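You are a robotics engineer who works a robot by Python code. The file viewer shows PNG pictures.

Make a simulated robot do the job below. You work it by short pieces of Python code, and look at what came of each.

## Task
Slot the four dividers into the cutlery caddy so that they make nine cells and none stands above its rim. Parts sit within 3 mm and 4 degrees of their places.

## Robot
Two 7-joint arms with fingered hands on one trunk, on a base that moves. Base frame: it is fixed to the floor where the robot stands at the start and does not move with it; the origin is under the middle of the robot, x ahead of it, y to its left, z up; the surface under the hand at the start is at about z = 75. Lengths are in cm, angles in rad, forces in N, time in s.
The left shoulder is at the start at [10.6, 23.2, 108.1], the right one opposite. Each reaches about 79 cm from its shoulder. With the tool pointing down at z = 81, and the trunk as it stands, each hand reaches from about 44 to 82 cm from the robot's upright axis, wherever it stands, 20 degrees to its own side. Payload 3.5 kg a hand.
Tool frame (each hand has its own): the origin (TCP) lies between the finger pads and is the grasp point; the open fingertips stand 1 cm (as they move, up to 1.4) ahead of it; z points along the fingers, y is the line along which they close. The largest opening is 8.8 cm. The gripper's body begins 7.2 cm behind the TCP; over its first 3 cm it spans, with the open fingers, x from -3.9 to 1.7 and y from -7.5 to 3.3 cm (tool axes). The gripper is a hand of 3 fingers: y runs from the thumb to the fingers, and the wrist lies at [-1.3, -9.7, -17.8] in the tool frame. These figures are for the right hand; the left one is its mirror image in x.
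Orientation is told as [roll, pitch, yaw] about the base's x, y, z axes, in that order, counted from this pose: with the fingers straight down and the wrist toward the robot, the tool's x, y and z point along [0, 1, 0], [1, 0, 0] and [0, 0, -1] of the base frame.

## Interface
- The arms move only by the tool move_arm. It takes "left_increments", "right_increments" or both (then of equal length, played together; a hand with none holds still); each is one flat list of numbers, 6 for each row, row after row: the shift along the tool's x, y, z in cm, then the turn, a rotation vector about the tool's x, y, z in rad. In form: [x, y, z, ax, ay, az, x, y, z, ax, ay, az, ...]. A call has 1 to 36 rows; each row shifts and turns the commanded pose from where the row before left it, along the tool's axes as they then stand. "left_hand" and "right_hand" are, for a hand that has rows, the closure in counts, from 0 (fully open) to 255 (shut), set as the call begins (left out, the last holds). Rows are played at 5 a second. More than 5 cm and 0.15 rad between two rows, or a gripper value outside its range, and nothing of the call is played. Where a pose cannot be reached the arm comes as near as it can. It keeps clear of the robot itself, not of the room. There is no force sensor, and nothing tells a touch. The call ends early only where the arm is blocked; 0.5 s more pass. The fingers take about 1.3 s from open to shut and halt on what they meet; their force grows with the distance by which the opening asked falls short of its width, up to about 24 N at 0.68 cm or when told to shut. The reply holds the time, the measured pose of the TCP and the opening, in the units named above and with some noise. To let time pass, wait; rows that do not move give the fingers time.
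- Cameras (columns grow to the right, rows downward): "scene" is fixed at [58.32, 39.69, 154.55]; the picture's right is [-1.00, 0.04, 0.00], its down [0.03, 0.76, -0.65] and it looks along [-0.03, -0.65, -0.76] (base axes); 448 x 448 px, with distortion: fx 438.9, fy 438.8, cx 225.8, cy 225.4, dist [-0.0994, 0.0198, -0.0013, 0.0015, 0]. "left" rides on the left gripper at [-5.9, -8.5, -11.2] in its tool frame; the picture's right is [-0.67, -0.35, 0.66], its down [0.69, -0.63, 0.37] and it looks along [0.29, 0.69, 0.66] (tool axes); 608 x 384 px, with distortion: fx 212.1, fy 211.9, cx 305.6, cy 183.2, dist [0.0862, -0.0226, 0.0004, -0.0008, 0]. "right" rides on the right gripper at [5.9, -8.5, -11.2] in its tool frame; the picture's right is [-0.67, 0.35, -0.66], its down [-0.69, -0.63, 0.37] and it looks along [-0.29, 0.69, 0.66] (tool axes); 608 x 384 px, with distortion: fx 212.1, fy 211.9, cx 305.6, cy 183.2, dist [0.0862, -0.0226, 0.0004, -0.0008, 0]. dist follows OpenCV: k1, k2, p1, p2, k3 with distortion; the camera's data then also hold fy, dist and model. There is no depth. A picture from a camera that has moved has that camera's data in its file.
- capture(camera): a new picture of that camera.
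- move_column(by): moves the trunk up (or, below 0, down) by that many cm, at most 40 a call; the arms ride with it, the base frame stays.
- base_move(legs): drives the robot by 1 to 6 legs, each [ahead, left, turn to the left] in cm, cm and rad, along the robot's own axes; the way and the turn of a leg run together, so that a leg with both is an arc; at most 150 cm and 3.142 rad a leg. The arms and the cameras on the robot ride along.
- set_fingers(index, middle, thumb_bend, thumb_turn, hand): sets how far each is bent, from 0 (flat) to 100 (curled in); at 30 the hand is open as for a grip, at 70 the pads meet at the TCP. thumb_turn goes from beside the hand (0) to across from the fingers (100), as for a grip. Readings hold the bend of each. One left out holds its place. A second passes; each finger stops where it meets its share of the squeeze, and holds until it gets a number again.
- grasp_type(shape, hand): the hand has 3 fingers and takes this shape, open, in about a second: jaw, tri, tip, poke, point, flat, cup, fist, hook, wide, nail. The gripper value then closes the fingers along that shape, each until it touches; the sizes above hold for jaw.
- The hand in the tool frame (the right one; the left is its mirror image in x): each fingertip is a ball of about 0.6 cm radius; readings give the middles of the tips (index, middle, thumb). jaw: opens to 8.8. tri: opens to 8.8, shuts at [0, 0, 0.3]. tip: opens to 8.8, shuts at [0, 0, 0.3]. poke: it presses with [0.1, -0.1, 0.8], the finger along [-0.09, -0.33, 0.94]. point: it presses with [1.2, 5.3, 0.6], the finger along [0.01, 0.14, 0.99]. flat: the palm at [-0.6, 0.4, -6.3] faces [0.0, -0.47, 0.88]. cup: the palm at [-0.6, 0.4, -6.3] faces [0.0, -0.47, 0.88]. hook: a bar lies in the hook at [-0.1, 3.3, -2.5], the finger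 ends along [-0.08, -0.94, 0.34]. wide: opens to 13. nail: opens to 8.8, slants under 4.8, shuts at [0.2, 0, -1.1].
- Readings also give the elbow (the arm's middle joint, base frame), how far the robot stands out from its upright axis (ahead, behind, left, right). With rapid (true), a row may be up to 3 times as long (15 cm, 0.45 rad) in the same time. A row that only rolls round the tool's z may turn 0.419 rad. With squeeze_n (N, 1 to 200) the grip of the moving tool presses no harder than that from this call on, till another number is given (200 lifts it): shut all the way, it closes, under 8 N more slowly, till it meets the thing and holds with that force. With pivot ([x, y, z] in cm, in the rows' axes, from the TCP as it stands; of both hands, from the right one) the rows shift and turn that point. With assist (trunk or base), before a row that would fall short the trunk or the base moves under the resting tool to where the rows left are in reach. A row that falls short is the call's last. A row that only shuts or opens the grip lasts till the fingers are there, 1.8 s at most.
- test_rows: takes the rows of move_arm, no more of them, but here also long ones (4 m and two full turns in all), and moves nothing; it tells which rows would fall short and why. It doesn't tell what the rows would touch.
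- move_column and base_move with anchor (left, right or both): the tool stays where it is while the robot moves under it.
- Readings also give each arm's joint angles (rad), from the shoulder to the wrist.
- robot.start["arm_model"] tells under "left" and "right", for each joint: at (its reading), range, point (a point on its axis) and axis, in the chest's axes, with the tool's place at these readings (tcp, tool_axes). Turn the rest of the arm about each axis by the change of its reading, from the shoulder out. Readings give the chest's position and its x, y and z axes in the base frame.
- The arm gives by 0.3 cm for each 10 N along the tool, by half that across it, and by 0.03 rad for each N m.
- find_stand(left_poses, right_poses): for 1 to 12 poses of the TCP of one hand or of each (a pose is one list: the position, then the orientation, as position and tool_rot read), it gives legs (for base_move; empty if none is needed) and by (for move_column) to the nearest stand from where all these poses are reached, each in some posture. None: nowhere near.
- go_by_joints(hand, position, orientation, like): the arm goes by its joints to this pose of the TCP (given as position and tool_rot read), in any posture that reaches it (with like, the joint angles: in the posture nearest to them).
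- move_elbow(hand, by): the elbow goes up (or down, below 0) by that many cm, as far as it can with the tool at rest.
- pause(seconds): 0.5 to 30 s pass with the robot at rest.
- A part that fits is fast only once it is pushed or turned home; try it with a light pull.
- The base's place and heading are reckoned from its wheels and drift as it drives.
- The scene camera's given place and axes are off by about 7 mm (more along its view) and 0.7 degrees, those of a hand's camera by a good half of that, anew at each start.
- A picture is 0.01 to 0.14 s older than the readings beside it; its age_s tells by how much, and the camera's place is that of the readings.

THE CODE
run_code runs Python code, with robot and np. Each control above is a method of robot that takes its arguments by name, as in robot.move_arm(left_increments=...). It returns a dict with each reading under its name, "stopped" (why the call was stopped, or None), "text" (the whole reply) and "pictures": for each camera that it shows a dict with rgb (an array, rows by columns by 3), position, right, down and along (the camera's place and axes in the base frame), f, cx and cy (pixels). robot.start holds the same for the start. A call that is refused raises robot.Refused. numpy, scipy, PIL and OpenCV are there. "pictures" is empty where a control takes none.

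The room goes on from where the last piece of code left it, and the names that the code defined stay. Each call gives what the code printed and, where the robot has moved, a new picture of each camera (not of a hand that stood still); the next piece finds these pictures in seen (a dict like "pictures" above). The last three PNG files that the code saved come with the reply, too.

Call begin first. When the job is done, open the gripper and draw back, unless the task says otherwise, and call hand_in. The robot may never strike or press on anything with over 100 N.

Request:
begin()

```text
The code runs in /workdir/runs/start0.
time_s: 0.0
left_position: [48.89, 14.51, 110.73]
left_tool_rot: [0.0, 0.001, 0.001]
left_finger_gap: 8.77
left_shape: jaw
left_bend: [30.0, 30.0, 30.0, 97.0]
left_fingertips: [[-0.49, 4.89, 0.21], [0.92, 5.07, 0.17], [0.01, -4.97, 0.1]]
left_joint angles: [2.023, 1.239, -1.035, 2.042, 2.183, -2.049, 1.95]
left_elbow: [31.12, 42.15, 119.99]
right_position: [42.63, -19.21, 106.01]
right_tool_rot: [-0.001, 0.001, 0.001]
right_finger_gap: 8.74
right_shape: jaw
right_bend: [30.0, 30.0, 30.0, 97.0]
right_fingertips: [[0.42, 4.83, 0.2], [-0.91, 4.97, 0.33], [-0.04, -5.02, 0.06]]
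right_joint angles: [1.7, 1.426, -0.719, 2.368, 2.243, -2.11, 2.061]
right_elbow: [27.62, -47.39, 115.17]
trunk travel left (down, up): [-15.0, 30.5]
robot x, y, heading: [-0.01, -0.4, 0.001]
stands out: [55.3, 23.4, 48.5, 54.1]
chest position: [4.81, -0.11, 106.79]
chest axes: [[0.9694, 0.0001, -0.2454], [0.0, 1.0, 0.0002], [0.2454, -0.0002, 0.9694]]
at 0 s; pictures: scene, right, left
```

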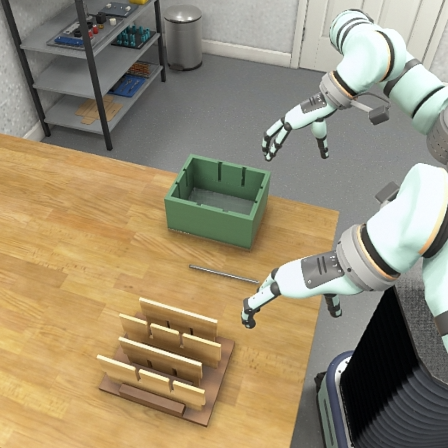

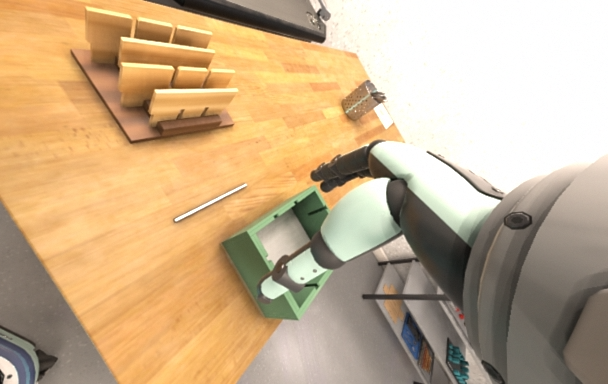

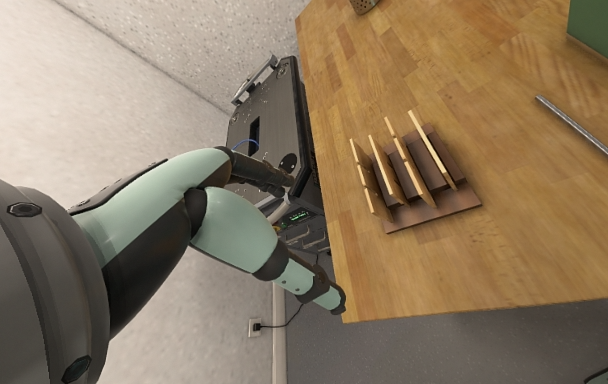

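```python
import cv2, numpy as np
from PIL import Image
print(robot.start.keys())
P=robot.start['pictures']
for k,v in P.items():
    print(k,{a:(b if a!='rgb' else b.shape) for a,b in v.items()})
def crop(pic,x0,y0,x1,y1,s,name):
    im=pic['rgb'][y0:y1,x0:x1]
    im=cv2.resize(im,None,fx=s,fy=s,interpolation=cv2.INTER_CUBIC)
    Image.fromarray(im).save(name)
crop(P['scene'],85,280,255,440,6,'a.png')
crop(P['scene'],150,140,290,300,6,'b.png')
crop(P['right'],60,0,260,160,6,'c.png')
print(robot.start['arm_model'])
```

```text
dict_keys(['stopped', 'text', 'time_s', 'left_position', 'left_tool_rot', 'left_finger_gap', 'left_shape', 'left_bend', 'left_fingertips', 'left_joint angles', 'left_elbow', 'right_position', 'right_tool_rot', 'right_finger_gap', 'right_shape', 'right_bend', 'right_fingertips', 'right_joint angles', 'right_elbow', 'trunk travel left (down, up)', 'robot x, y, heading', 'stands out', 'chest position', 'chest axes', 'pictures', 'arm_model'])
scene {'position': array([ 58.32,  39.69, 154.55]), 'right': array([-0.999 ,  0.0449,  0.    ]), 'down': array([ 0.034 ,  0.7565, -0.6531]), 'along': array([-0.0293, -0.6525, -0.7573]), 'f': 438.9, 'cx': 225.8, 'cy': 225.4, 'fy': 438.8, 'dist': array([-0.0994,  0.0198, -0.0013,  0.0015,  0.    ]), 'model': 'radial', 'age_s': 0.122, 'rgb': (448, 448, 3)}
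right {'position': array([ 33.96, -13.39, 117.09]), 'right': array([ 0.3498, -0.6704,  0.6544]), 'down': array([-0.632 , -0.6844, -0.3634]), 'along': array([ 0.6915, -0.2865, -0.6632]), 'f': 212.1, 'cx': 305.6, 'cy': 183.2, 'fy': 211.9, 'dist': array([ 0.0862, -0.0226,  0.0004, -0.0008,  0.    ]), 'model': 'radial', 'age_s': 0.097, 'rgb': (384, 608, 3)}
left {'position': array([ 40.41,   8.52, 121.66]), 'right': array([-0.3496, -0.6689, -0.656 ]), 'down': array([-0.6298,  0.6862, -0.3639]), 'along': array([ 0.6937,  0.2859, -0.6612]), 'f': 212.1, 'cx': 305.6, 'cy': 183.2, 'fy': 211.9, 'dist': array([ 0.0862, -0.0226,  0.0004, -0.0008,  0.    ]), 'model': 'radial', 'age_s': 0.105, 'rgb': (384, 608, 3)}
{'left': {'at': [2.02353, 1.23901, -1.03568, 2.04169, 2.18376, -2.04814, 1.94988], 'range': [[-1.15192, 2.96706], [-0.40143, 2.56563], [-2.56563, 2.56563], [0.03491, 2.51327], [-2.86234, 2.86234], [-2.86234, 2.86234], [-3.00197, 3.00197]], 'point': [[3.58, 17.33, 0.04], [5.37, 23.22, 2.78], [10.15, 29.5, 7.18], [22.46, 42.09, 19.13], [25.4, 34.27, 23.84], [27.65, 15.83, 29.59], [31.94, 15.83, 26.15]], 'axis': [[0.001, -0.9554, -0.2953], [-0.4406, -0.2655, 0.8575], [-0.5294, -0.6946, -0.4871], [0.7487, -0.1125, -0.6533], [-0.1155, 0.9483, -0.2955], [-0.8931, 0.3202, -0.316], [-0.781, 0.0, 0.6245]], 'slides': [False, False, False, False, False, False, False], 'tcp': [41.44, 14.56, 14.76], 'tool_axes': [[-0.0002, 1.0, -0.0003], [0.9688, 0.0002, 0.2479], [0.2479, -0.0002, -0.9688]]}, 'right': {'at': [1.69978, 1.42681, -0.71855, 2.36859, 2.24292, -2.10958, 2.06123], 'range': [[-1.15192, 2.96706], [-0.40143, 2.56563], [-2.56563, 2.56563], [0.03491, 2.51327], [-2.86234, 2.86234], [-2.86234, 2.86234], [-3.00197, 3.00197]], 'point': [[3.58, -17.28, 0.05], [5.55, -23.35, 2.21], [9.39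, -31.0, 5.11], [19.76, -47.35, 13.92], [21.98, -39.17, 18.42], [22.72, -20.43, 23.51], [27.01, -20.43, 20.07]], 'axis': [[-0.0011, -0.9553, 0.2957], [0.1322, -0.2933, -0.9468], [0.4248, -0.8463, 0.3214], [-0.7612, -0.1417, 0.6329], [0.0382, 0.9644, 0.2618], [0.8682, 0.4074, 0.2834], [0.7805, -0.0007, -0.6252]], 'slides': [False, False, False, False, False, False, False], 'tcp': [36.5, -19.17, 8.67], 'tool_axes': [[0.0007, 1.0, -0.0003], [0.969, -0.0006, 0.2471], [0.2471, -0.0004, -0.969]]}}
at 0 s; pictures: a.png, b.png, c.png
```

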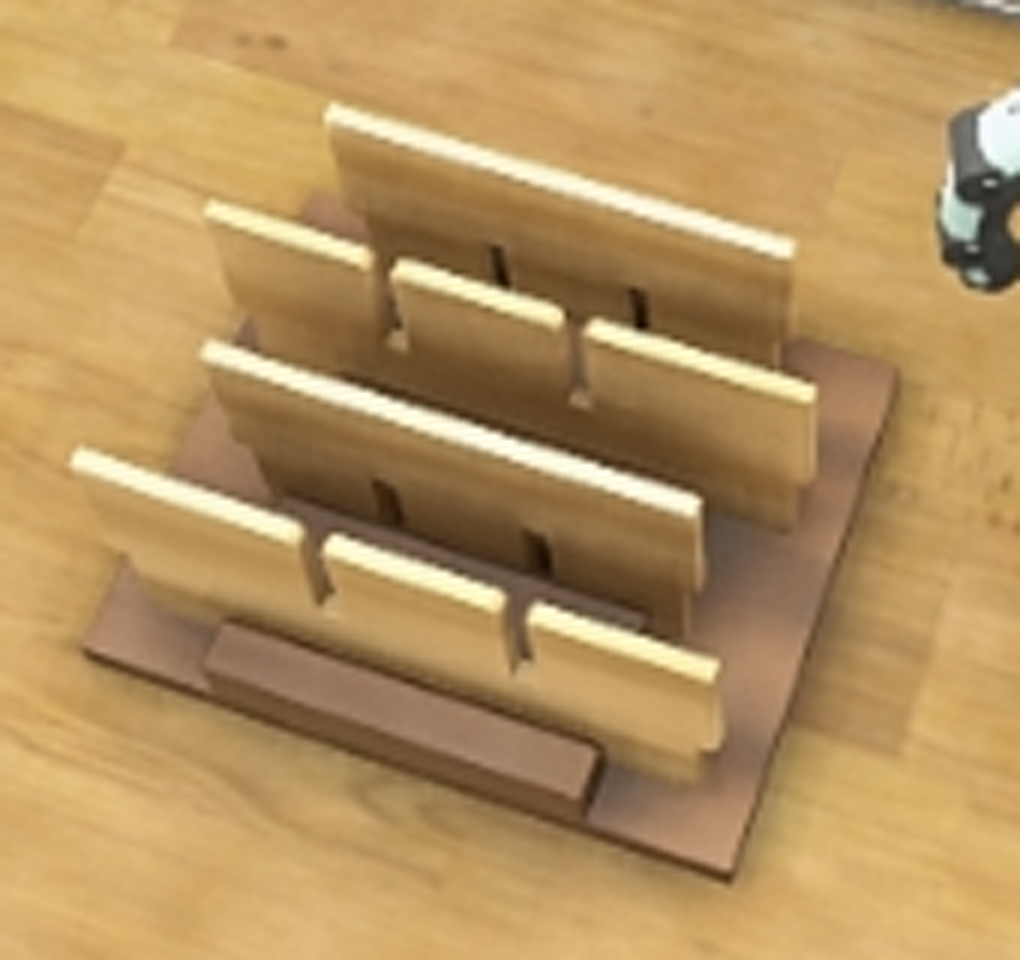

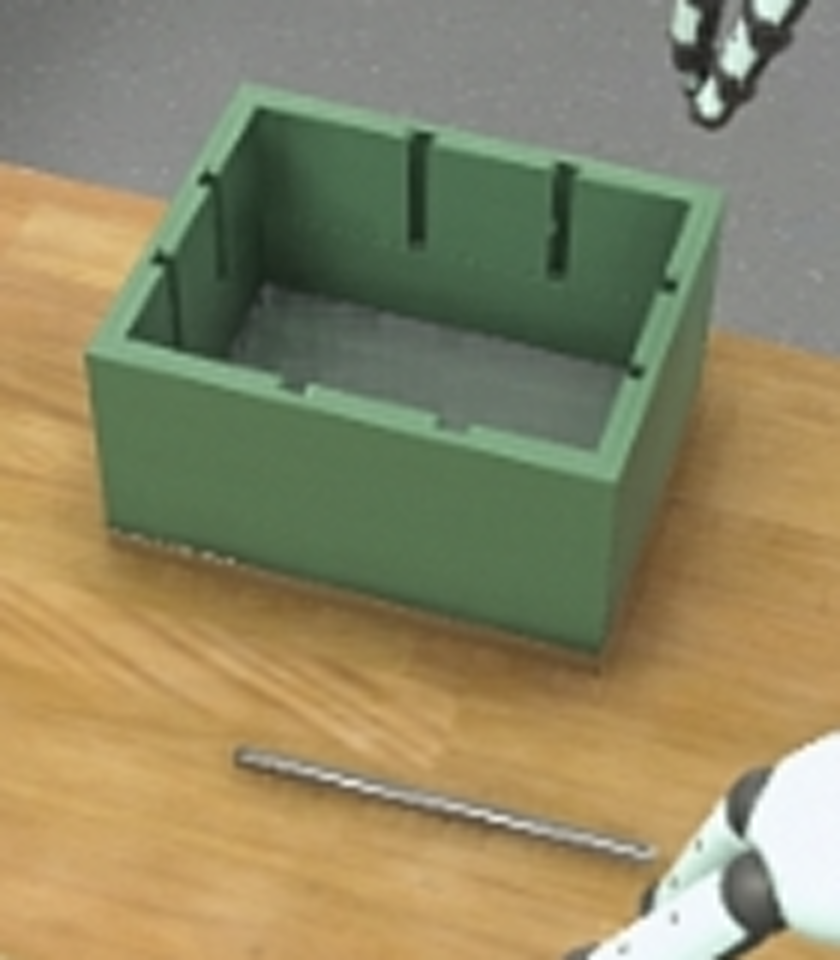

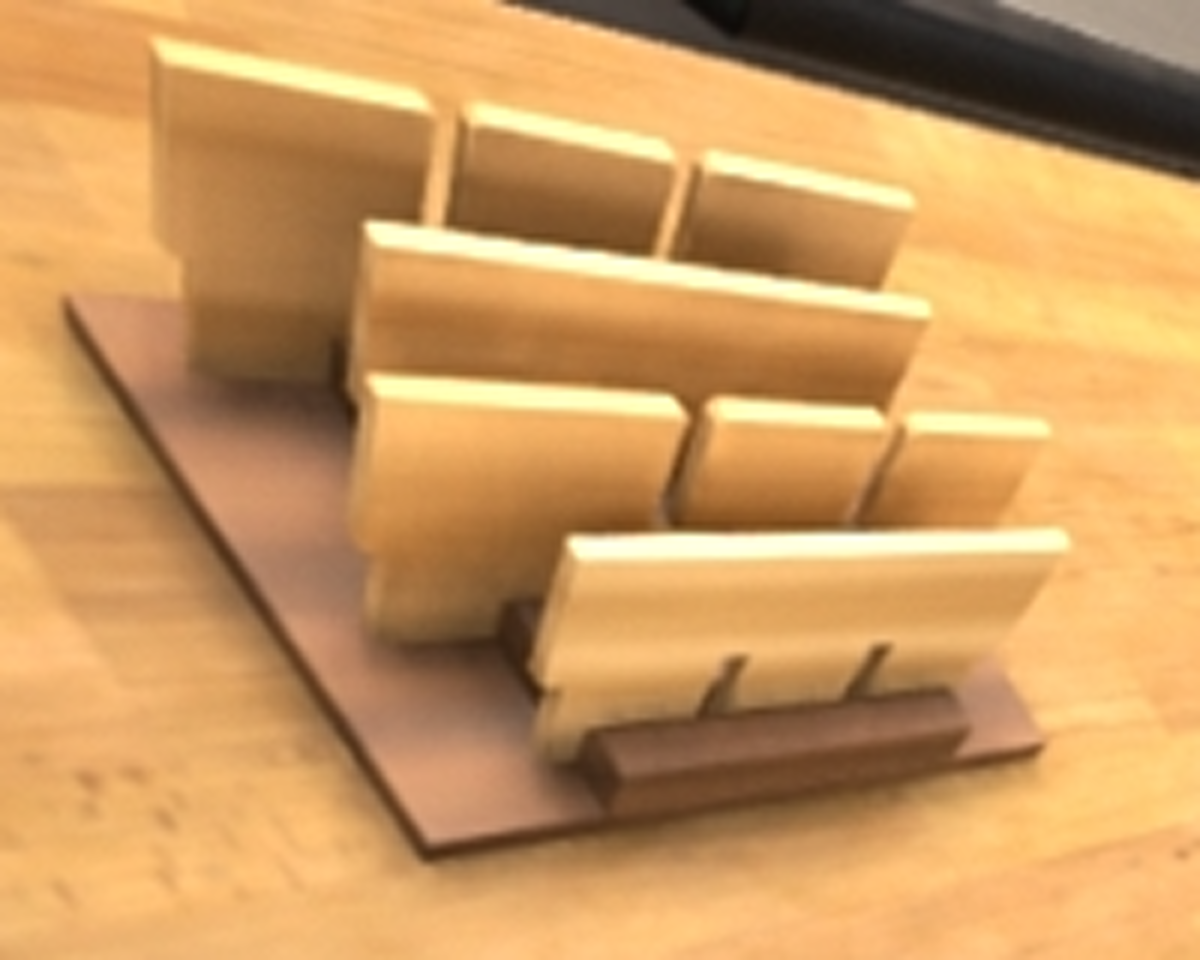

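```python
from scipy.spatial.transform import Rotation as Rot
from scipy.optimize import least_squares
np.set_printoptions(precision=2,suppress=True,linewidth=150)
R0=np.array([[0,1,0],[1,0,0],[0,0,-1.]]).T
def rpy2R(r): return Rot.from_euler('xyz',r).as_matrix()@R0
def R2rpy(R): return Rot.from_matrix(R@R0.T).as_euler('xyz')
def Kof(p): return np.array([[p['f'],0,p['cx']],[0,p['fy'],p['cy']],[0,0,1.]])
def Rc(p):
    M=np.array([p['right'],p['down'],p['along']],float); u,s,vt=np.linalg.svd(M); return u@vt
def proj(p,X):
    X=np.atleast_2d(np.array(X,float)); Y=(X-p['position'])@Rc(p).T
    x=Y[:,0]/Y[:,2]; y=Y[:,1]/Y[:,2]; k1,k2,p1,p2,k3=p['dist']; r2=x*x+y*y
    d=1+k1*r2+k2*r2*r2+k3*r2**3
    xd=x*d+2*p1*x*y+p2*(r2+2*x*x); yd=y*d+p1*(r2+2*y*y)+2*p2*x*y
    return np.stack([p['f']*xd+p['cx'],p['fy']*yd+p['cy']],1)
def ray(p,uv):
    q=cv2.undistortPointsIter(np.array(uv,float).reshape(-1,1,2),Kof(p),np.array(p['dist']),None,None,(3,100,1e-9)).reshape(-1,2)
    d=np.c_[q,np.ones(len(q))]@Rc(p); return d/np.linalg.norm(d,axis=1,keepdims=True)
def onz(p,uv,z):
    d=ray(p,uv); t=(z-p['position'][2])/d[:,2]; return p['position']+d*t[:,None]
def tri(obs):
    A=np.zeros((3,3));b=np.zeros(3)
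    for p,uv in obs:
        d=ray(p,uv)[0];M=np.eye(3)-np.outer(d,d);A+=M;b+=M@p['position']
    X=np.linalg.solve(A,b)
    return X,[np.round(proj(p,X)[0]-np.array(uv),1) for p,uv in obs]
def cu(uv,x0,y0,s): return (np.array(uv,float)+0.5)/s-0.5+np.array([x0,y0])
S0=P['scene'];Rr0=P['right'];L0=P['left']
# rack top corners
sc=lambda u:cu(u,85,280,6); rc=lambda u:cu(u,60,0,6)
for n,a,b in [('D4 near end',(718,665),(158,42)),('D4 far',(75,455),(912,195)),('D3 n',(700,503),(368,226)),('D3 f',(205,346),(930,303)),('D2 n',(815,388),(370,379)),('D2 f',(208,205),(1050,424)),('D1 n',(793,245),(570,541)),('D1 f',(330,108),(1068,535)),('base',(897,368),(425,848)),('base2',(735,872),(67,298))]:
    print(n,*tri([(S0,sc(a)),(Rr0,rc(b))]))
cc=lambda u:cu(u,150,140,6)
print(onz(S0,cc([(108,538),(602,662)]),75))
for z in (83,84,85,86): print(z,onz(S0,cc([(88,352),(615,482),(724,190),(245,86)]),z))
print(onz(S0,cc([(238,755),(652,853)]),75.4))
crop(P['right'],210,170,350,330,6,'a.png')
crop(P['left'],335,95,495,245,6,'b.png')
```

```text
D4 near end [60.63 14.53 85.23] [array([0.1, 0. ]), array([0.1, 0. ])]
D4 far [78.66  7.93 85.29] [array([-0.2, -0.2]), array([-0.2, -0. ])]
D3 n [61.05  9.91 85.14] [array([0.1, 0.1]), array([0.2, 0. ])]
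D3 f [75.33  4.63 85.27] [array([-0.2, -0.3]), array([-0.4, -0. ])]
D2 n [57.72  6.6  85.11] [array([0.2, 0.2]), array([0.5, 0. ])]
D2 f [75.77 -0.08 85.22] [array([-0.4, -0.5]), array([-0.6, -0. ])]
D1 n [58.19  1.96 85.03] [array([0.2, 0.2]), array([0.4, 0. ])]
D1 f [72.36 -3.37 85.19] [array([-0.4, -0.5]), array([-0.6, -0. ])]
base [54.81  0.9  74.28] [array([0.7, 0.4]), array([ 1.2, -0.1])]
base2 [60.58 16.96 74.72] [array([0.2, 0.1]), array([0.3, 0. ])]
[[ 69.14 -28.26  75.  ]
 [ 50.07 -21.21  75.  ]]
83 [[ 69.21 -30.75  83.  ]
 [ 49.77 -23.27  83.  ]
 [ 44.06 -38.72  83.  ]
 [ 63.38 -46.06  83.  ]]
84 [[ 69.06 -29.77  84.  ]
 [ 49.88 -22.39  84.  ]
 [ 44.26 -37.63  84.  ]
 [ 63.31 -44.86  84.  ]]
85 [[ 68.9  -28.78  85.  ]
 [ 50.   -21.51  85.  ]
 [ 44.46 -36.53  85.  ]
 [ 63.23 -43.66  85.  ]]
86 [[ 68.75 -27.8   86.  ]
 [ 50.12 -20.63  86.  ]
 [ 44.66 -35.43  86.  ]
 [ 63.16 -42.46  86.  ]]
[[ 63.86 -17.19  75.4 ]
 [ 49.01 -12.21  75.4 ]]
at 0 s; pictures: a.png, b.png
```

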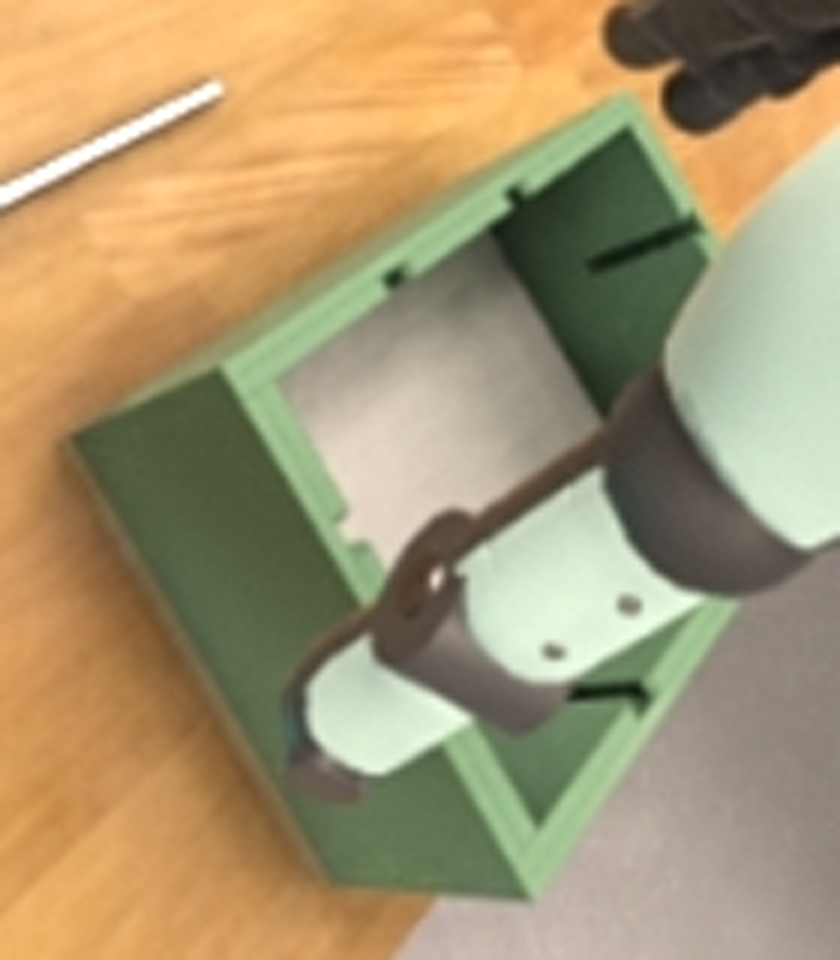

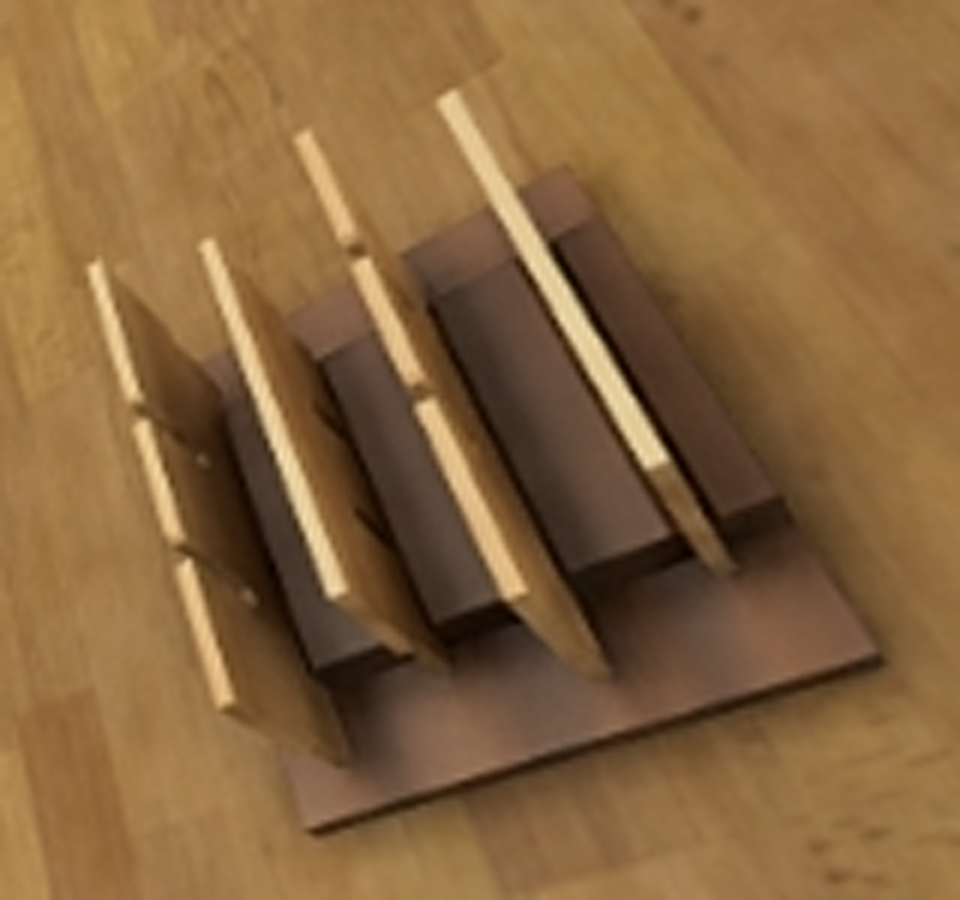

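```python
def along(pts):
    pts=np.array(pts); d=pts[-1]-pts[0]; L=np.linalg.norm(d); return np.round((pts-pts[0])@d/L,2), np.degrees(np.arctan2(d[1],d[0])).round(1)
print('D4',along(onz(S0,sc([(718,665),(520,606),(315,536),(75,455)]),85.2)))
print('D2',along(onz(S0,sc([(815,388),(575,321),(385,261),(208,205)]),85.2)))
print('D3',along(onz(S0,sc([(700,503),(205,346)]),85.2)))
print('far wall',along(onz(S0,cc([(688,203),(565,172),(419,140),(260,108)]),85)))
print('near wall',along(onz(S0,cc([(597,453),(455,421),(296,383),(125,338)]),85)))
print('x- wall',along(onz(S0,cc([(688,203),(664,284),(630,371),(597,453)]),85)))
print('x+ wall',along(onz(S0,cc([(260,108),(216,178),(170,258),(125,338)]),85)))
state={'last':robot.start}
LOG=[]
def upd(r):
    state['last']=r
    if r.get('stopped'): print('STOPPED',r['stopped'])
    return r
def pose(h):
    r=state['last']; return np.array(r[h+'_position'],float), rpy2R(r[h+'_tool_rot'])
def rows_between(p0,Ra,p1,Rb,step=3.0,astep=0.1,n=None):
    w=Rot.from_matrix(Ra.T@Rb).as_rotvec()
    if n is None: n=int(max(1,np.ceil(np.linalg.norm(p1-p0)/step),np.ceil(np.linalg.norm(w)/astep)))
    out=[];R=Ra.copy()
    for i in range(n):
        out.append(list(R.T@((p1-p0)/n))+list(w/n)); R=R@Rot.from_rotvec(w/n).as_matrix()
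    return out
def path(h,wps,step=3.0,astep=0.1):
    p,R=pose(h);out=[]
    for q,Q in wps:
        q=np.array(q,float); Q=R if Q is None else (Q if np.shape(Q)==(3,3) else rpy2R(Q))
        out+=rows_between(p,R,q,Q,step,astep);p,R=q,Q
    return out
flat=lambda rows:[float(x) for r in rows for x in r]
def test(h,wps):
    r=robot.test_rows(**{h+'_increments':flat(path(h,wps,30,0.7))}); print(r['text'])
def go(h,wps,step=3.0,astep=0.1,grip=None,quiet=False,**kw):
    rows=path(h,wps,step,astep)
    for i in range(0,len(rows),36):
        a={h+'_increments':flat(rows[i:i+36])}
        if grip is not None:a[h+'_hand']=int(grip)
        r=upd(robot.move_arm(**a,**kw))
        if r.get('stopped'):break
    if not quiet: show(h)
    return r
def show(h):
    r=state['last'];print(h,'t',r['time_s'],r[h+'_position'],r[h+'_tool_rot'],'gap',r[h+'_finger_gap'],'q',r[h+'_joint angles'],'elb',r[h+'_elbow'])
D=np.radians
test('right',[((55,-33,102),[0,0,D(69)]),((57,-35,86),[0,0,D(69)]),((57,-33,102),None),((67,3,102),None),((69.6,11,102),None),((69.6,11,84),None)])
test('right',[((55,-33,102),[0,0,D(-21)]),((60,-34,86),None),((54,-32,86),None)])
test('left',[((66,10,102),[0,0,D(-110)]),((69.6,11,84),None)])
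```

```text
D4 (array([ 0.  ,  5.62, 11.72, 19.17]), np.float64(-20.1))
D2 (array([ 0.  ,  7.25, 13.28, 19.11]), np.float64(-20.2))
D3 (array([ 0.  , 15.18]), np.float64(-20.3))
far wall (array([ 0.  ,  5.06, 11.13, 17.86]), np.float64(-21.1))
near wall (array([ 0.  ,  5.29, 11.39, 18.24]), np.float64(-21.0))
x- wall (array([ 0.  ,  4.66,  9.45, 13.71]), np.float64(70.5))
x+ wall (array([ 0.  ,  4.47,  9.24, 13.73]), np.float64(68.9))
right hand would fall short: row 7, 8 (row 7: the arm is stretched; short by 6.0 cm and 0.0 rad; the last pose is in reach with the trunk moved by -10.0 cm; with assist the robot looks for a place from which the rows are in reach)
right fingertips at the last pose, as now bent (base frame): [[70.8, 15.7, 83.8], [72.1, 15.3, 83.7], [67.7, 6.3, 83.9]]
every row is in reach
right fingertips at the last pose, as now bent (base frame): [[58.6, -33.3, 85.8], [58.2, -34.6, 85.7], [49.2, -30.2, 85.9]]
left hand would fall short: row 3, 4 (row 3: the arm is stretched; short by 1.4 cm and 0.122 rad; the last pose is in reach with the trunk moved by -10.0 cm; with assist the robot looks for a place from which the rows are in reach)
left fingertips at the last pose, as now bent (base frame): [[67.4, 6.6, 83.8], [68.6, 6.0, 83.7], [71.2, 15.7, 83.9]]
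at 0 s; pictures: scene
```

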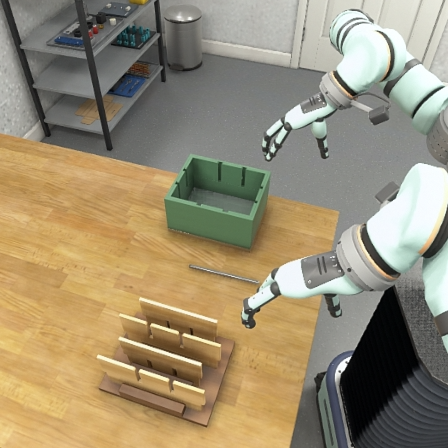

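```python
print(onz(S0,[(339,211),(294,447),(0,133),(318,320)],74.7))
ps=[[69.6,11.2,84,0,0,D(70)],[69.6,11.2,97,0,0,D(70)],[65.3,-0.7,84,0,0,D(70)],[57.5,-30.4,84,0,0,D(69)],[55.8,-34.9,97,0,0,D(69)],[57.5,-30.4,84,0,0,D(-111)],[57.5,-30.4,97,0,0,D(-111)],[53,-31,84,0,0,D(-21)],[59,-33,97,0,0,D(-21)]]
ps=[[float(x) for x in p] for p in ps]
r=robot.find_stand(right_poses=ps);print(r['text'])
r=robot.find_stand(right_poses=ps[:5]+ps[7:]);print(r['text'])
test('right',[((57.5,-30.4,100),[0,0,D(-50)]),((57.5,-30.4,98),[0,0,D(-111)]),((57.5,-30.4,84),None)])
test('right',[((66.7,3.3,100),[0,0,D(-50)]),((66.7,3.3,98),[0,0,D(-111)]),((66.7,3.3,84),None)])
```

```text
[[ 26.9  -32.56  74.7 ]
 [ 45.88  21.37  74.7 ]
 [122.48 -69.35  74.7 ]
 [ 37.59  -2.77  74.7 ]]
legs: [[15.0, 7.5, 0.0]]
by: 0.0
legs: [[15.0, 7.5, 0.0]]
by: 0.0
every row is in reach
right fingertips at the last pose, as now bent (base frame): [[56.0, -35.1, 83.8], [54.7, -34.7, 83.7], [59.1, -25.7, 83.9]]
right hand would fall short: row 2, 3, 4, 5 (row 2: the arm is stretched; short by 0.9 cm and 0.017 rad; no clear posture reaches the last pose from here; it does with the base 7.1 cm ahead and 7.1 to the left and the trunk moved by -15.0; with assist the robot looks for a place from which the rows are in reach)
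right fingertips at the last pose, as now bent (base frame): [[65.3, -1.5, 83.8], [64.0, -1.0, 83.7], [68.4, 8.0, 83.9]]
at 0 s; pictures: scene
```

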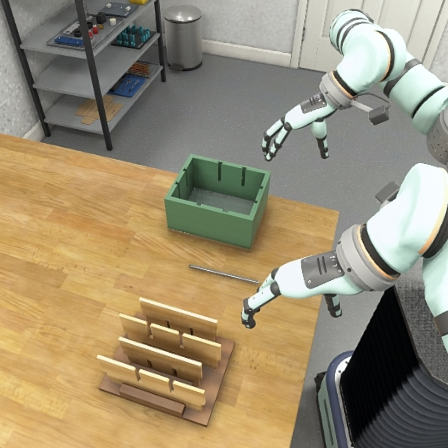

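```python
for z in (5,15,25,40,60,75):
    print(z,onz(S0,[(316,378),(322,440),(340,378),(392,288),(360,448)],z).round(1).tolist())
crop(S0,280,250,448,448,5,'a.png')
```

```text
5 [[24.2, -17.1, 5.0], [25.7, 3.8, 5.0], [15.7, -16.6, 5.0], [-13.4, -52.5, 5.0], [13.8, 7.1, 5.0]]
15 [[26.4, -13.3, 15.0], [27.9, 6.2, 15.0], [18.5, -12.8, 15.0], [-8.6, -46.4, 15.0], [16.8, 9.2, 15.0]]
25 [[28.7, -9.5, 25.0], [30.0, 8.6, 25.0], [21.4, -9.1, 25.0], [-3.8, -40.2, 25.0], [19.8, 11.4, 25.0]]
40 [[32.2, -3.8, 40.0], [33.3, 12.2, 40.0], [25.7, -3.4, 40.0], [3.4, -30.9, 40.0], [24.3, 14.7, 40.0]]
60 [[36.7, 3.8, 60.0], [37.7, 17.0, 60.0], [31.4, 4.1, 60.0], [13.0, -18.6, 60.0], [30.2, 19.1, 60.0]]
75 [[40.1, 9.5, 75.0], [41.0, 20.6, 75.0], [35.6, 9.7, 75.0], [20.2, -9.4, 75.0], [34.7, 22.3, 75.0]]
at 0 s; pictures: a.png
```

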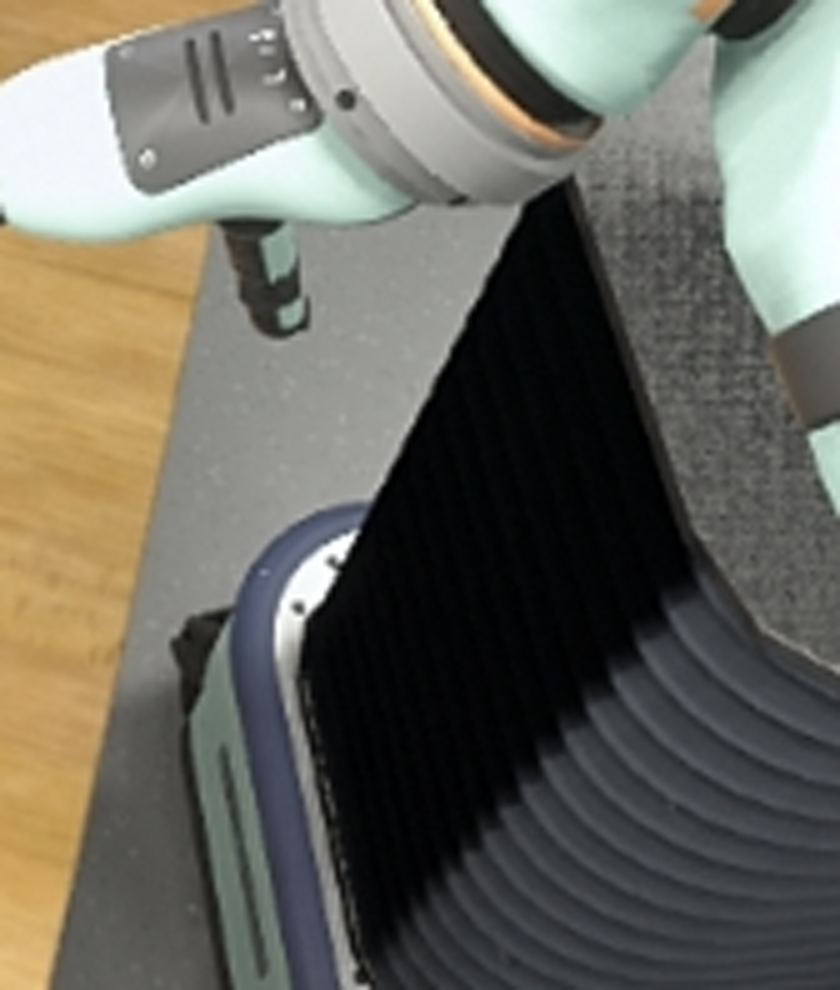

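```python
r=upd(robot.base_move(legs=[[9,9,0]]));print(r['text'])
test('right',[((55,-33,102),[0,0,D(69)]),((57,-35,84),[0,0,D(69)]),((57,-33,102),None),((67,3,102),None),((69.6,11,100),None),((69.6,11,84),None)])
test('right',[((57.5,-30.4,100),[0,0,D(-50)]),((57.5,-30.4,98),[0,0,D(-111)]),((57.5,-30.4,84),None)])
test('right',[((55,-33,102),[0,0,D(-21)]),((60,-34,84),None),((53,-31,84),None)])
```

```text
time_s: 1.9
left_position: [57.98, 23.67, 110.67]
left_tool_rot: [0.0, 0.001, 0.001]
left_finger_gap: 8.77
left_shape: jaw
left_bend: [30.0, 30.0, 30.0, 97.0]
left_fingertips: [[-0.49, 4.89, 0.21], [0.92, 5.07, 0.17], [0.01, -4.97, 0.1]]
left_joint angles: [2.025, 1.239, -1.037, 2.042, 2.185, -2.049, 1.95]
left_elbow: [40.2, 51.12, 119.96]
right_position: [51.66, -10.01, 105.94]
right_tool_rot: [-0.001, 0.001, 0.001]
right_finger_gap: 8.75
right_shape: jaw
right_bend: [30.0, 30.0, 30.0, 97.0]
right_fingertips: [[0.42, 4.83, 0.2], [-0.91, 4.97, 0.33], [-0.04, -5.02, 0.06]]
right_joint angles: [1.7, 1.428, -0.717, 2.368, 2.244, -2.11, 2.061]
right_elbow: [36.33, -38.08, 115.3]
trunk travel left (down, up): [-15.0, 30.5]
robot x, y, heading: [9.33, 9.54, -0.001]
stands out: [55.3, 25.9, 48.5, 54.1]
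chest position: [13.88, 9.26, 106.78]
chest axes: [[0.9695, 0.0002, -0.2452], [-0.0001, 1.0, 0.0004], [0.2452, -0.0003, 0.9695]]
every row is in reach
right fingertips at the last pose, as now bent (base frame): [[70.9, 15.8, 83.9], [72.2, 15.4, 83.8], [67.8, 6.4, 84.0]]
right hand would fall short: row 4, 5 (row 4: joint 3, 7 at its end (1 is at the shoulder); short by 0.4 cm and 0.209 rad; another posture of the arm reaches the last pose; with assist the robot looks for a place from which the rows are in reach)
right fingertips at the last pose, as now bent (base frame): [[56.1, -35.1, 83.9], [54.8, -34.7, 83.8], [59.2, -25.7, 84.0]]
every row is in reach
right fingertips at the last pose, as now bent (base frame): [[57.7, -32.2, 83.9], [57.2, -33.6, 83.8], [48.2, -29.1, 84.0]]
at 2 s; pictures: scene, right, left
```

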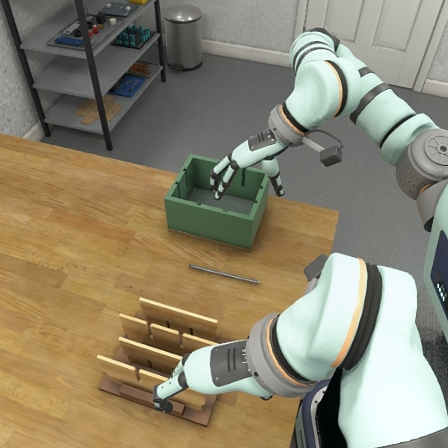

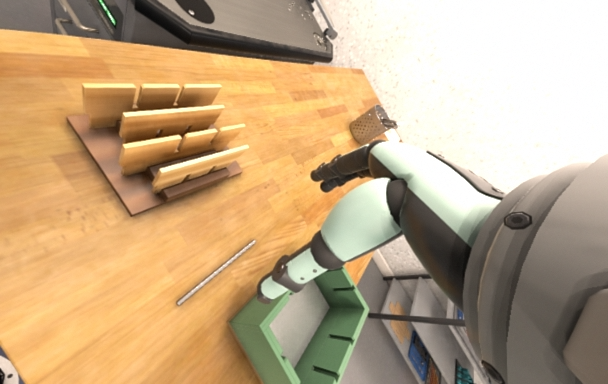

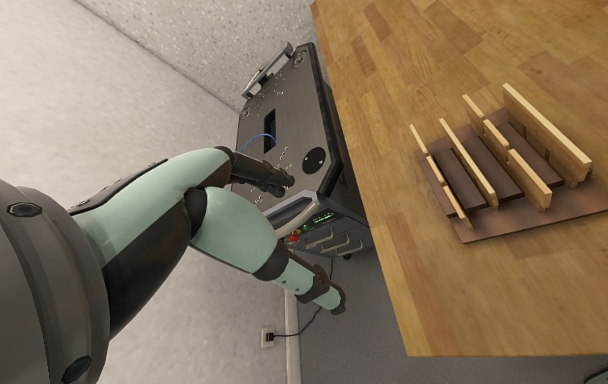

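```python
AM=robot.start['arm_model']
def chest(r=None):
    r=r or state['last']; C=np.array(r['chest axes'],float).T; u,s,vt=np.linalg.svd(C); return np.array(r['chest position'],float),u@vt
def fk(h,q,ch=None,full=False):
    m=AM[h];R=np.eye(3);t=np.zeros(3);pts=[]
    for i in range(7):
        a=np.array(m['axis'][i]);a=a/np.linalg.norm(a);p=np.array(m['point'][i])
        pts.append(R@p+t)
        Q=Rot.from_rotvec(a*(q[i]-m['at'][i])).as_matrix()
        t=R@(p-Q@p)+t;R=R@Q
    c,C=ch or chest()
    T=np.array(m['tool_axes']).T
    P_=C@(R@np.array(m['tcp'])+t)+c;RR=C@R@T
    if full:return P_,RR,np.array([C@x+c for x in pts])
    return P_,RR
for h in('left','right'):
    p,R=fk(h,state['last'][h+'_joint angles']);print(p,R2rpy(R),pose(h)[0])
def iks(h,p,R,n=30,ch=None,q0=None):
    rg=np.array(AM[h]['range']);out=[];rs=np.random.RandomState(0)
    for k in range(n):
        q=rs.uniform(rg[:,0],rg[:,1]) if q0 is None or k>0 else np.clip(q0,rg[:,0]+1e-3,rg[:,1]-1e-3)
        def f(q):
            a,A=fk(h,q,ch);return np.r_[a-p,20*Rot.from_matrix(R.T@A).as_rotvec(),0.05*((q-rg.mean(1))/(rg[:,1]-rg[:,0])*2)**3]
        s=least_squares(f,q,bounds=(rg[:,0],rg[:,1]),max_nfev=60)
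        if np.linalg.norm(s.fun[:6])<0.1:
            mg=np.minimum(s.x-rg[:,0],rg[:,1]-s.x).min()
            if not any(np.abs(s.x-o[0]).max()<0.3 for o in out): out.append((s.x,mg,fk(h,s.x,ch,True)[2][3]))
    return out
import time
for nm,p,y in [('place-111',(56,-35,84),-111),('place69',(57.5,-30.4,84),69),('pickD2',(66.7,3.3,84),70),('pickD2-110',(66.7,3.3,84),-110),('place-21',(55,-32,84),-21)]:
    print(nm)
    for o in iks('right',np.array(p),rpy2R([0,0,D(y)]),10):print('  ',o[0],round(o[1],2),o[2])
```

```text
[ 57.65  23.83 110.94] [ 0. -0. -0.] [ 57.98  23.67 110.67]
[ 51.4   -9.94 106.29] [ 0. -0. -0.] [ 51.66 -10.01 105.94]
place-111
   [-0.93  2.52  0.7   1.65 -1.97  1.68 -1.07] 0.04 [ 36.55 -33.34 118.85]
   [ 1.89  1.45 -1.98  1.82 -2.35  1.98 -1.14] 0.51 [ 36.36 -38.19 115.33]
   [0.96 0.01 0.71 1.81 0.86 2.64 2.91] 0.09 [ 39.69 -12.41  84.23]
   [ 1.09 -0.12  0.91  1.81 -0.52 -2.27  1.63] 0.28 [41.2  -8.09 86.6 ]
place69
   [ 0.51  1.43 -0.24  1.61 -1.57  1.47  1.64] 0.9 [ 26.71 -43.47 101.86]
   [ 1.01  1.69 -1.03  1.64 -1.09  1.14  1.56] 0.87 [ 27.93 -43.21 110.13]
   [ 0.47  1.19  0.04  1.61  2.3  -1.79 -0.44] 0.56 [ 27.22 -41.66  95.53]
   [ 1.93  0.28  2.16  1.64 -0.5  -2.35 -1.82] 0.4 [ 49.96 -12.9  110.1 ]
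   [-0.75  2.47  0.19  1.51 -2.6  -1.   -1.73] 0.1 [ 33.94 -34.91 120.44]
pickD2
   [ 1.29  0.78 -0.87  1.55 -2.06  1.31  2.45] 0.55 [ 45.45 -27.35  98.14]
   [ 1.05 -0.14  0.31  1.53  2.52  2.49  1.25] 0.26 [40.36 -6.32 86.34]
   [ 2.3  -0.35  2.52  1.54  1.49  1.68  0.61] 0.05 [ 41.4    6.79 112.66]
   [ 1.22  0.71 -0.73  1.54  1.77 -1.44  0.07] 0.97 [ 44.99 -26.37  95.73]
   [ 1.1  -0.25  0.46  1.54  1.21 -2.56 -0.02] 0.15 [39.9  -3.22 87.38]
   [ 2.31  0.62 -2.55  1.54 -2.46 -0.46 -1.55] 0.02 [ 46.66 -16.17 121.92]
pickD2-110
   [ 2.02  0.21 -2.02  0.81 -1.92  2.23 -1.17] 0.55 [ 48.67  -5.44 111.01]
   [ 2.17 -0.4   2.51  0.8  -1.9  -1.95  2.75] 0.0 [ 41.65   6.96 109.04]
   [ 1.87  0.26 -1.64  0.81  2.66 -2.54 -2.46] 0.21 [ 49.34  -7.43 107.72]
place-21
   [ 0.36  1.85 -0.41  2.21 -2.53  1.09 -2.04] 0.3 [ 23.06 -43.69 113.03]
   [-0.35  2.1   0.17  2.16  1.11 -0.85  1.82] 0.35 [ 25.19 -40.93 118.74]
   [0.7  0.05 0.79 2.23 2.03 2.54 1.79] 0.28 [ 33.48 -15.84  79.69]
   [ 0.15  1.24  0.15  2.2   1.31 -1.7   1.46] 0.32 [ 20.77 -43.2   96.1 ]
   [ 1.1  -0.21  1.21  2.25  0.39 -2.29  0.01] 0.2 [40.13 -6.22 86.14]
   [-0.37  2.08  0.2   2.16 -2.47  0.87 -1.79] 0.35 [ 25.01 -41.16 118.35]
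   [ 0.7   0.06  0.78  2.23  0.93 -2.55  0.7 ] 0.28 [ 33.41 -15.95  79.65]
at 2 s; pictures: none, as the robot has not moved
```

```python
V=[]
def snap(h,tag=''):
    r=robot.capture(camera=h)
    p=r['pictures'][h]; p=dict(p); p['tag']=tag;p['cam']=h
    if 'right_position' in r: state['last']=r
    if h!='scene': p['tp'],p['tR']=pose(h)
    V.append(p); return p
go('right',[((55,-28,102),[0,0,D(-21)])],grip=185)
p=snap('right','cad'); print(state['last']['text'])
go('right',[((58,-36,96),[0,0,D(-21)])]); snap('right','cad')
go('right',[((57,-33,100),[0,0,D(25)])]); snap('right','cad')
go('right',[((60,-33,100),[0,0,D(69)])]); snap('right','cad')
def sheet(ps,name,cols=2,s=1):
    ims=[cv2.resize(p['rgb'],None,fx=s,fy=s,interpolation=cv2.INTER_CUBIC) for p in ps]
    while len(ims)%cols: ims.append(np.zeros_like(ims[0]))
    Image.fromarray(np.vstack([np.hstack(ims[i:i+cols]) for i in range(0,len(ims),cols)])).save(name)
sheet(V,'a.png')
```

```text
right t 4.2 [54.96, -28.0, 102.19] [-0.003, 0.0, -0.37] gap 2.37 q [1.206, 1.967, -0.639, 2.229, 1.929, -1.576, 1.618] elb [22.07, -42.74, 117.62]
time_s: 4.2
left_position: [58.08, 23.74, 110.48]
left_tool_rot: [0.002, 0.001, 0.001]
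left_finger_gap: 8.77
left_shape: jaw
left_bend: [30.0, 30.0, 30.0, 97.0]
left_fingertips: [[-0.49, 4.89, 0.21], [0.92, 5.07, 0.17], [0.01, -4.97, 0.1]]
left_joint angles: [2.023, 1.237, -1.037, 2.039, 2.183, -2.049, 1.948]
left_elbow: [40.42, 51.35, 119.8]
right_position: [54.96, -28.0, 102.19]
right_tool_rot: [-0.003, 0.0, -0.37]
right_finger_gap: 2.37
right_shape: jaw
right_bend: [59.0, 59.0, 59.0, 100.0]
right_fingertips: [[0.51, 1.81, 0.35], [-0.89, 1.85, 0.27], [-0.03, -1.92, 0.22]]
right_joint angles: [1.206, 1.967, -0.639, 2.229, 1.929, -1.576, 1.618]
right_elbow: [22.07, -42.74, 117.62]
right joints allow a turn about the tool's z of: [0.698, -1.571]
trunk travel left (down, up): [-15.0, 30.5]
robot x, y, heading: [9.31, 9.53, -0.001]
stands out: [55.3, 25.9, 48.5, 59.4]
chest position: [13.84, 9.15, 106.72]
chest axes: [[0.9695, 0.0001, -0.2449], [0.0001, 1.0, 0.0007], [0.2449, -0.0007, 0.9695]]
right t 6.0 [57.9, -35.97, 95.88] [-0.003, 0.0, -0.37] gap 2.42 q [1.056, 2.014, -0.831, 2.047, 1.698, -1.15, 1.304] elb [21.1, -42.47, 117.81]
right t 8.3 [57.12, -32.85, 100.0] [0.006, -0.002, 0.445] gap 2.42 q [1.187, 2.046, -0.904, 1.876, 2.414, -1.042, 0.009] elb [20.04, -42.21, 118.28]
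right t 10.5 [60.08, -33.09, 100.02] [-0.005, -0.001, 1.202] gap 2.42 q [1.283, 1.696, -0.857, 1.412, 2.843, -1.71, -0.579] elb [28.77, -42.35, 112.74]
at 10 s; pictures: scene, right, a.png
```

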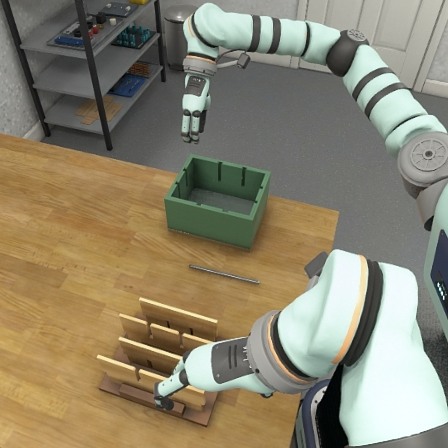

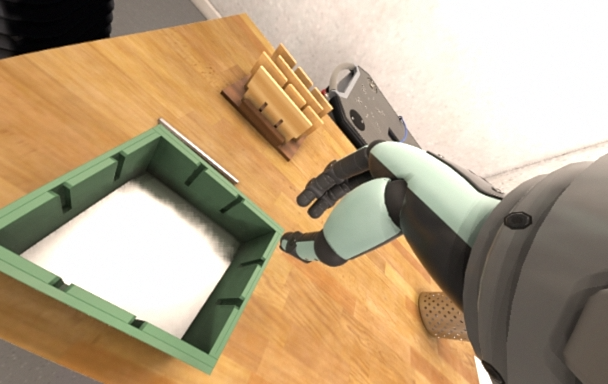

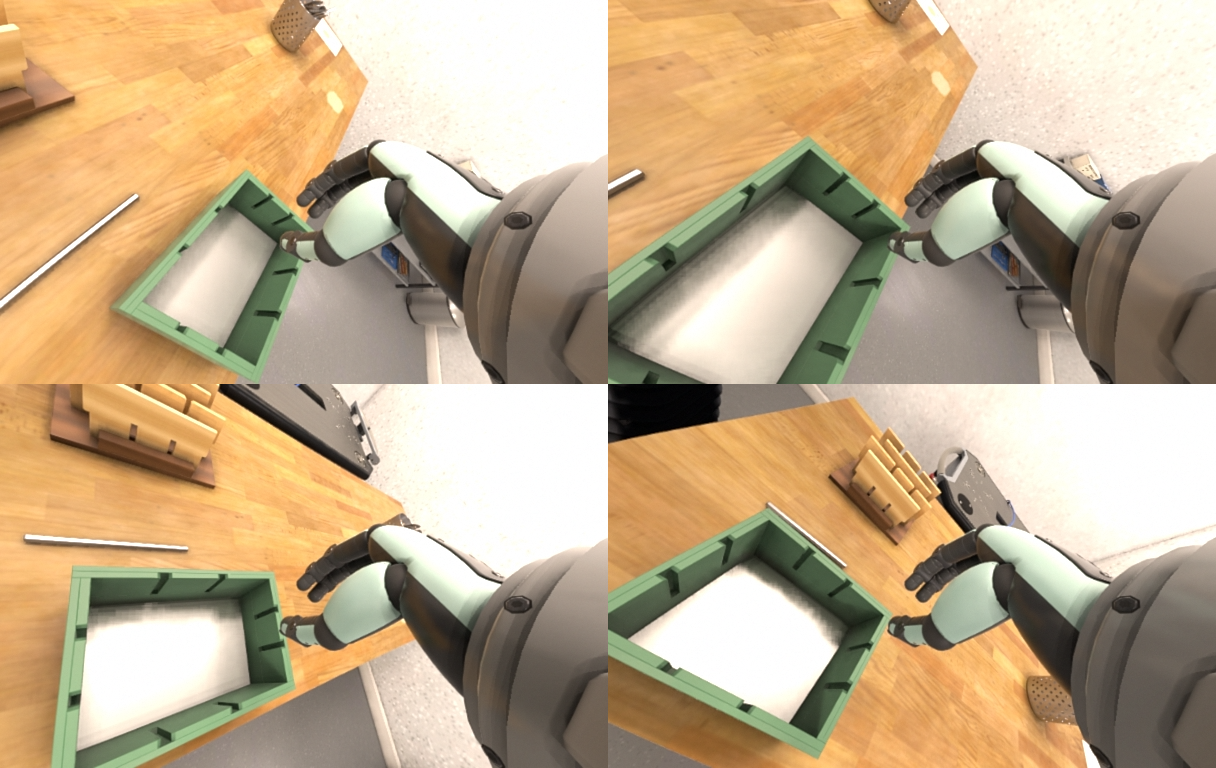

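```python
crop(V[2],40,170,310,384,5,'a.png')
crop(V[3],0,110,300,384,4,'b.png')
crop(V[1],0,130,310,384,4,'c.png')
for p in V: print(p['position'],p['tp'],p['tR'].T@(p['position']-p['tp']),(Rc(p)@p['tR']).round(3).tolist())
```

```text
[ 48.96 -19.54 113.33] [ 54.96 -28.   102.19] [  5.68  -8.65 -11.16] [[-0.671, 0.348, -0.654], [-0.685, -0.63, 0.367], [-0.284, 0.694, 0.661]]
[ 52.06 -27.45 107.12] [ 57.9  -35.97  95.88] [  5.8   -8.53 -11.26] [[-0.67, 0.349, -0.655], [-0.686, -0.629, 0.366], [-0.284, 0.695, 0.661]]
[ 46.71 -31.47 111.31] [ 57.12 -32.85 100.  ] [  5.79  -8.78 -11.29] [[-0.67, 0.348, -0.655], [-0.685, -0.631, 0.365], [-0.286, 0.694, 0.661]]
[ 51.26 -39.09 111.18] [ 60.08 -33.09 100.02] [  6.01  -8.76 -11.2 ] [[-0.67, 0.35, -0.655], [-0.686, -0.63, 0.365], [-0.284, 0.693, 0.662]]
at 10 s; pictures: a.png, b.png, c.png
```

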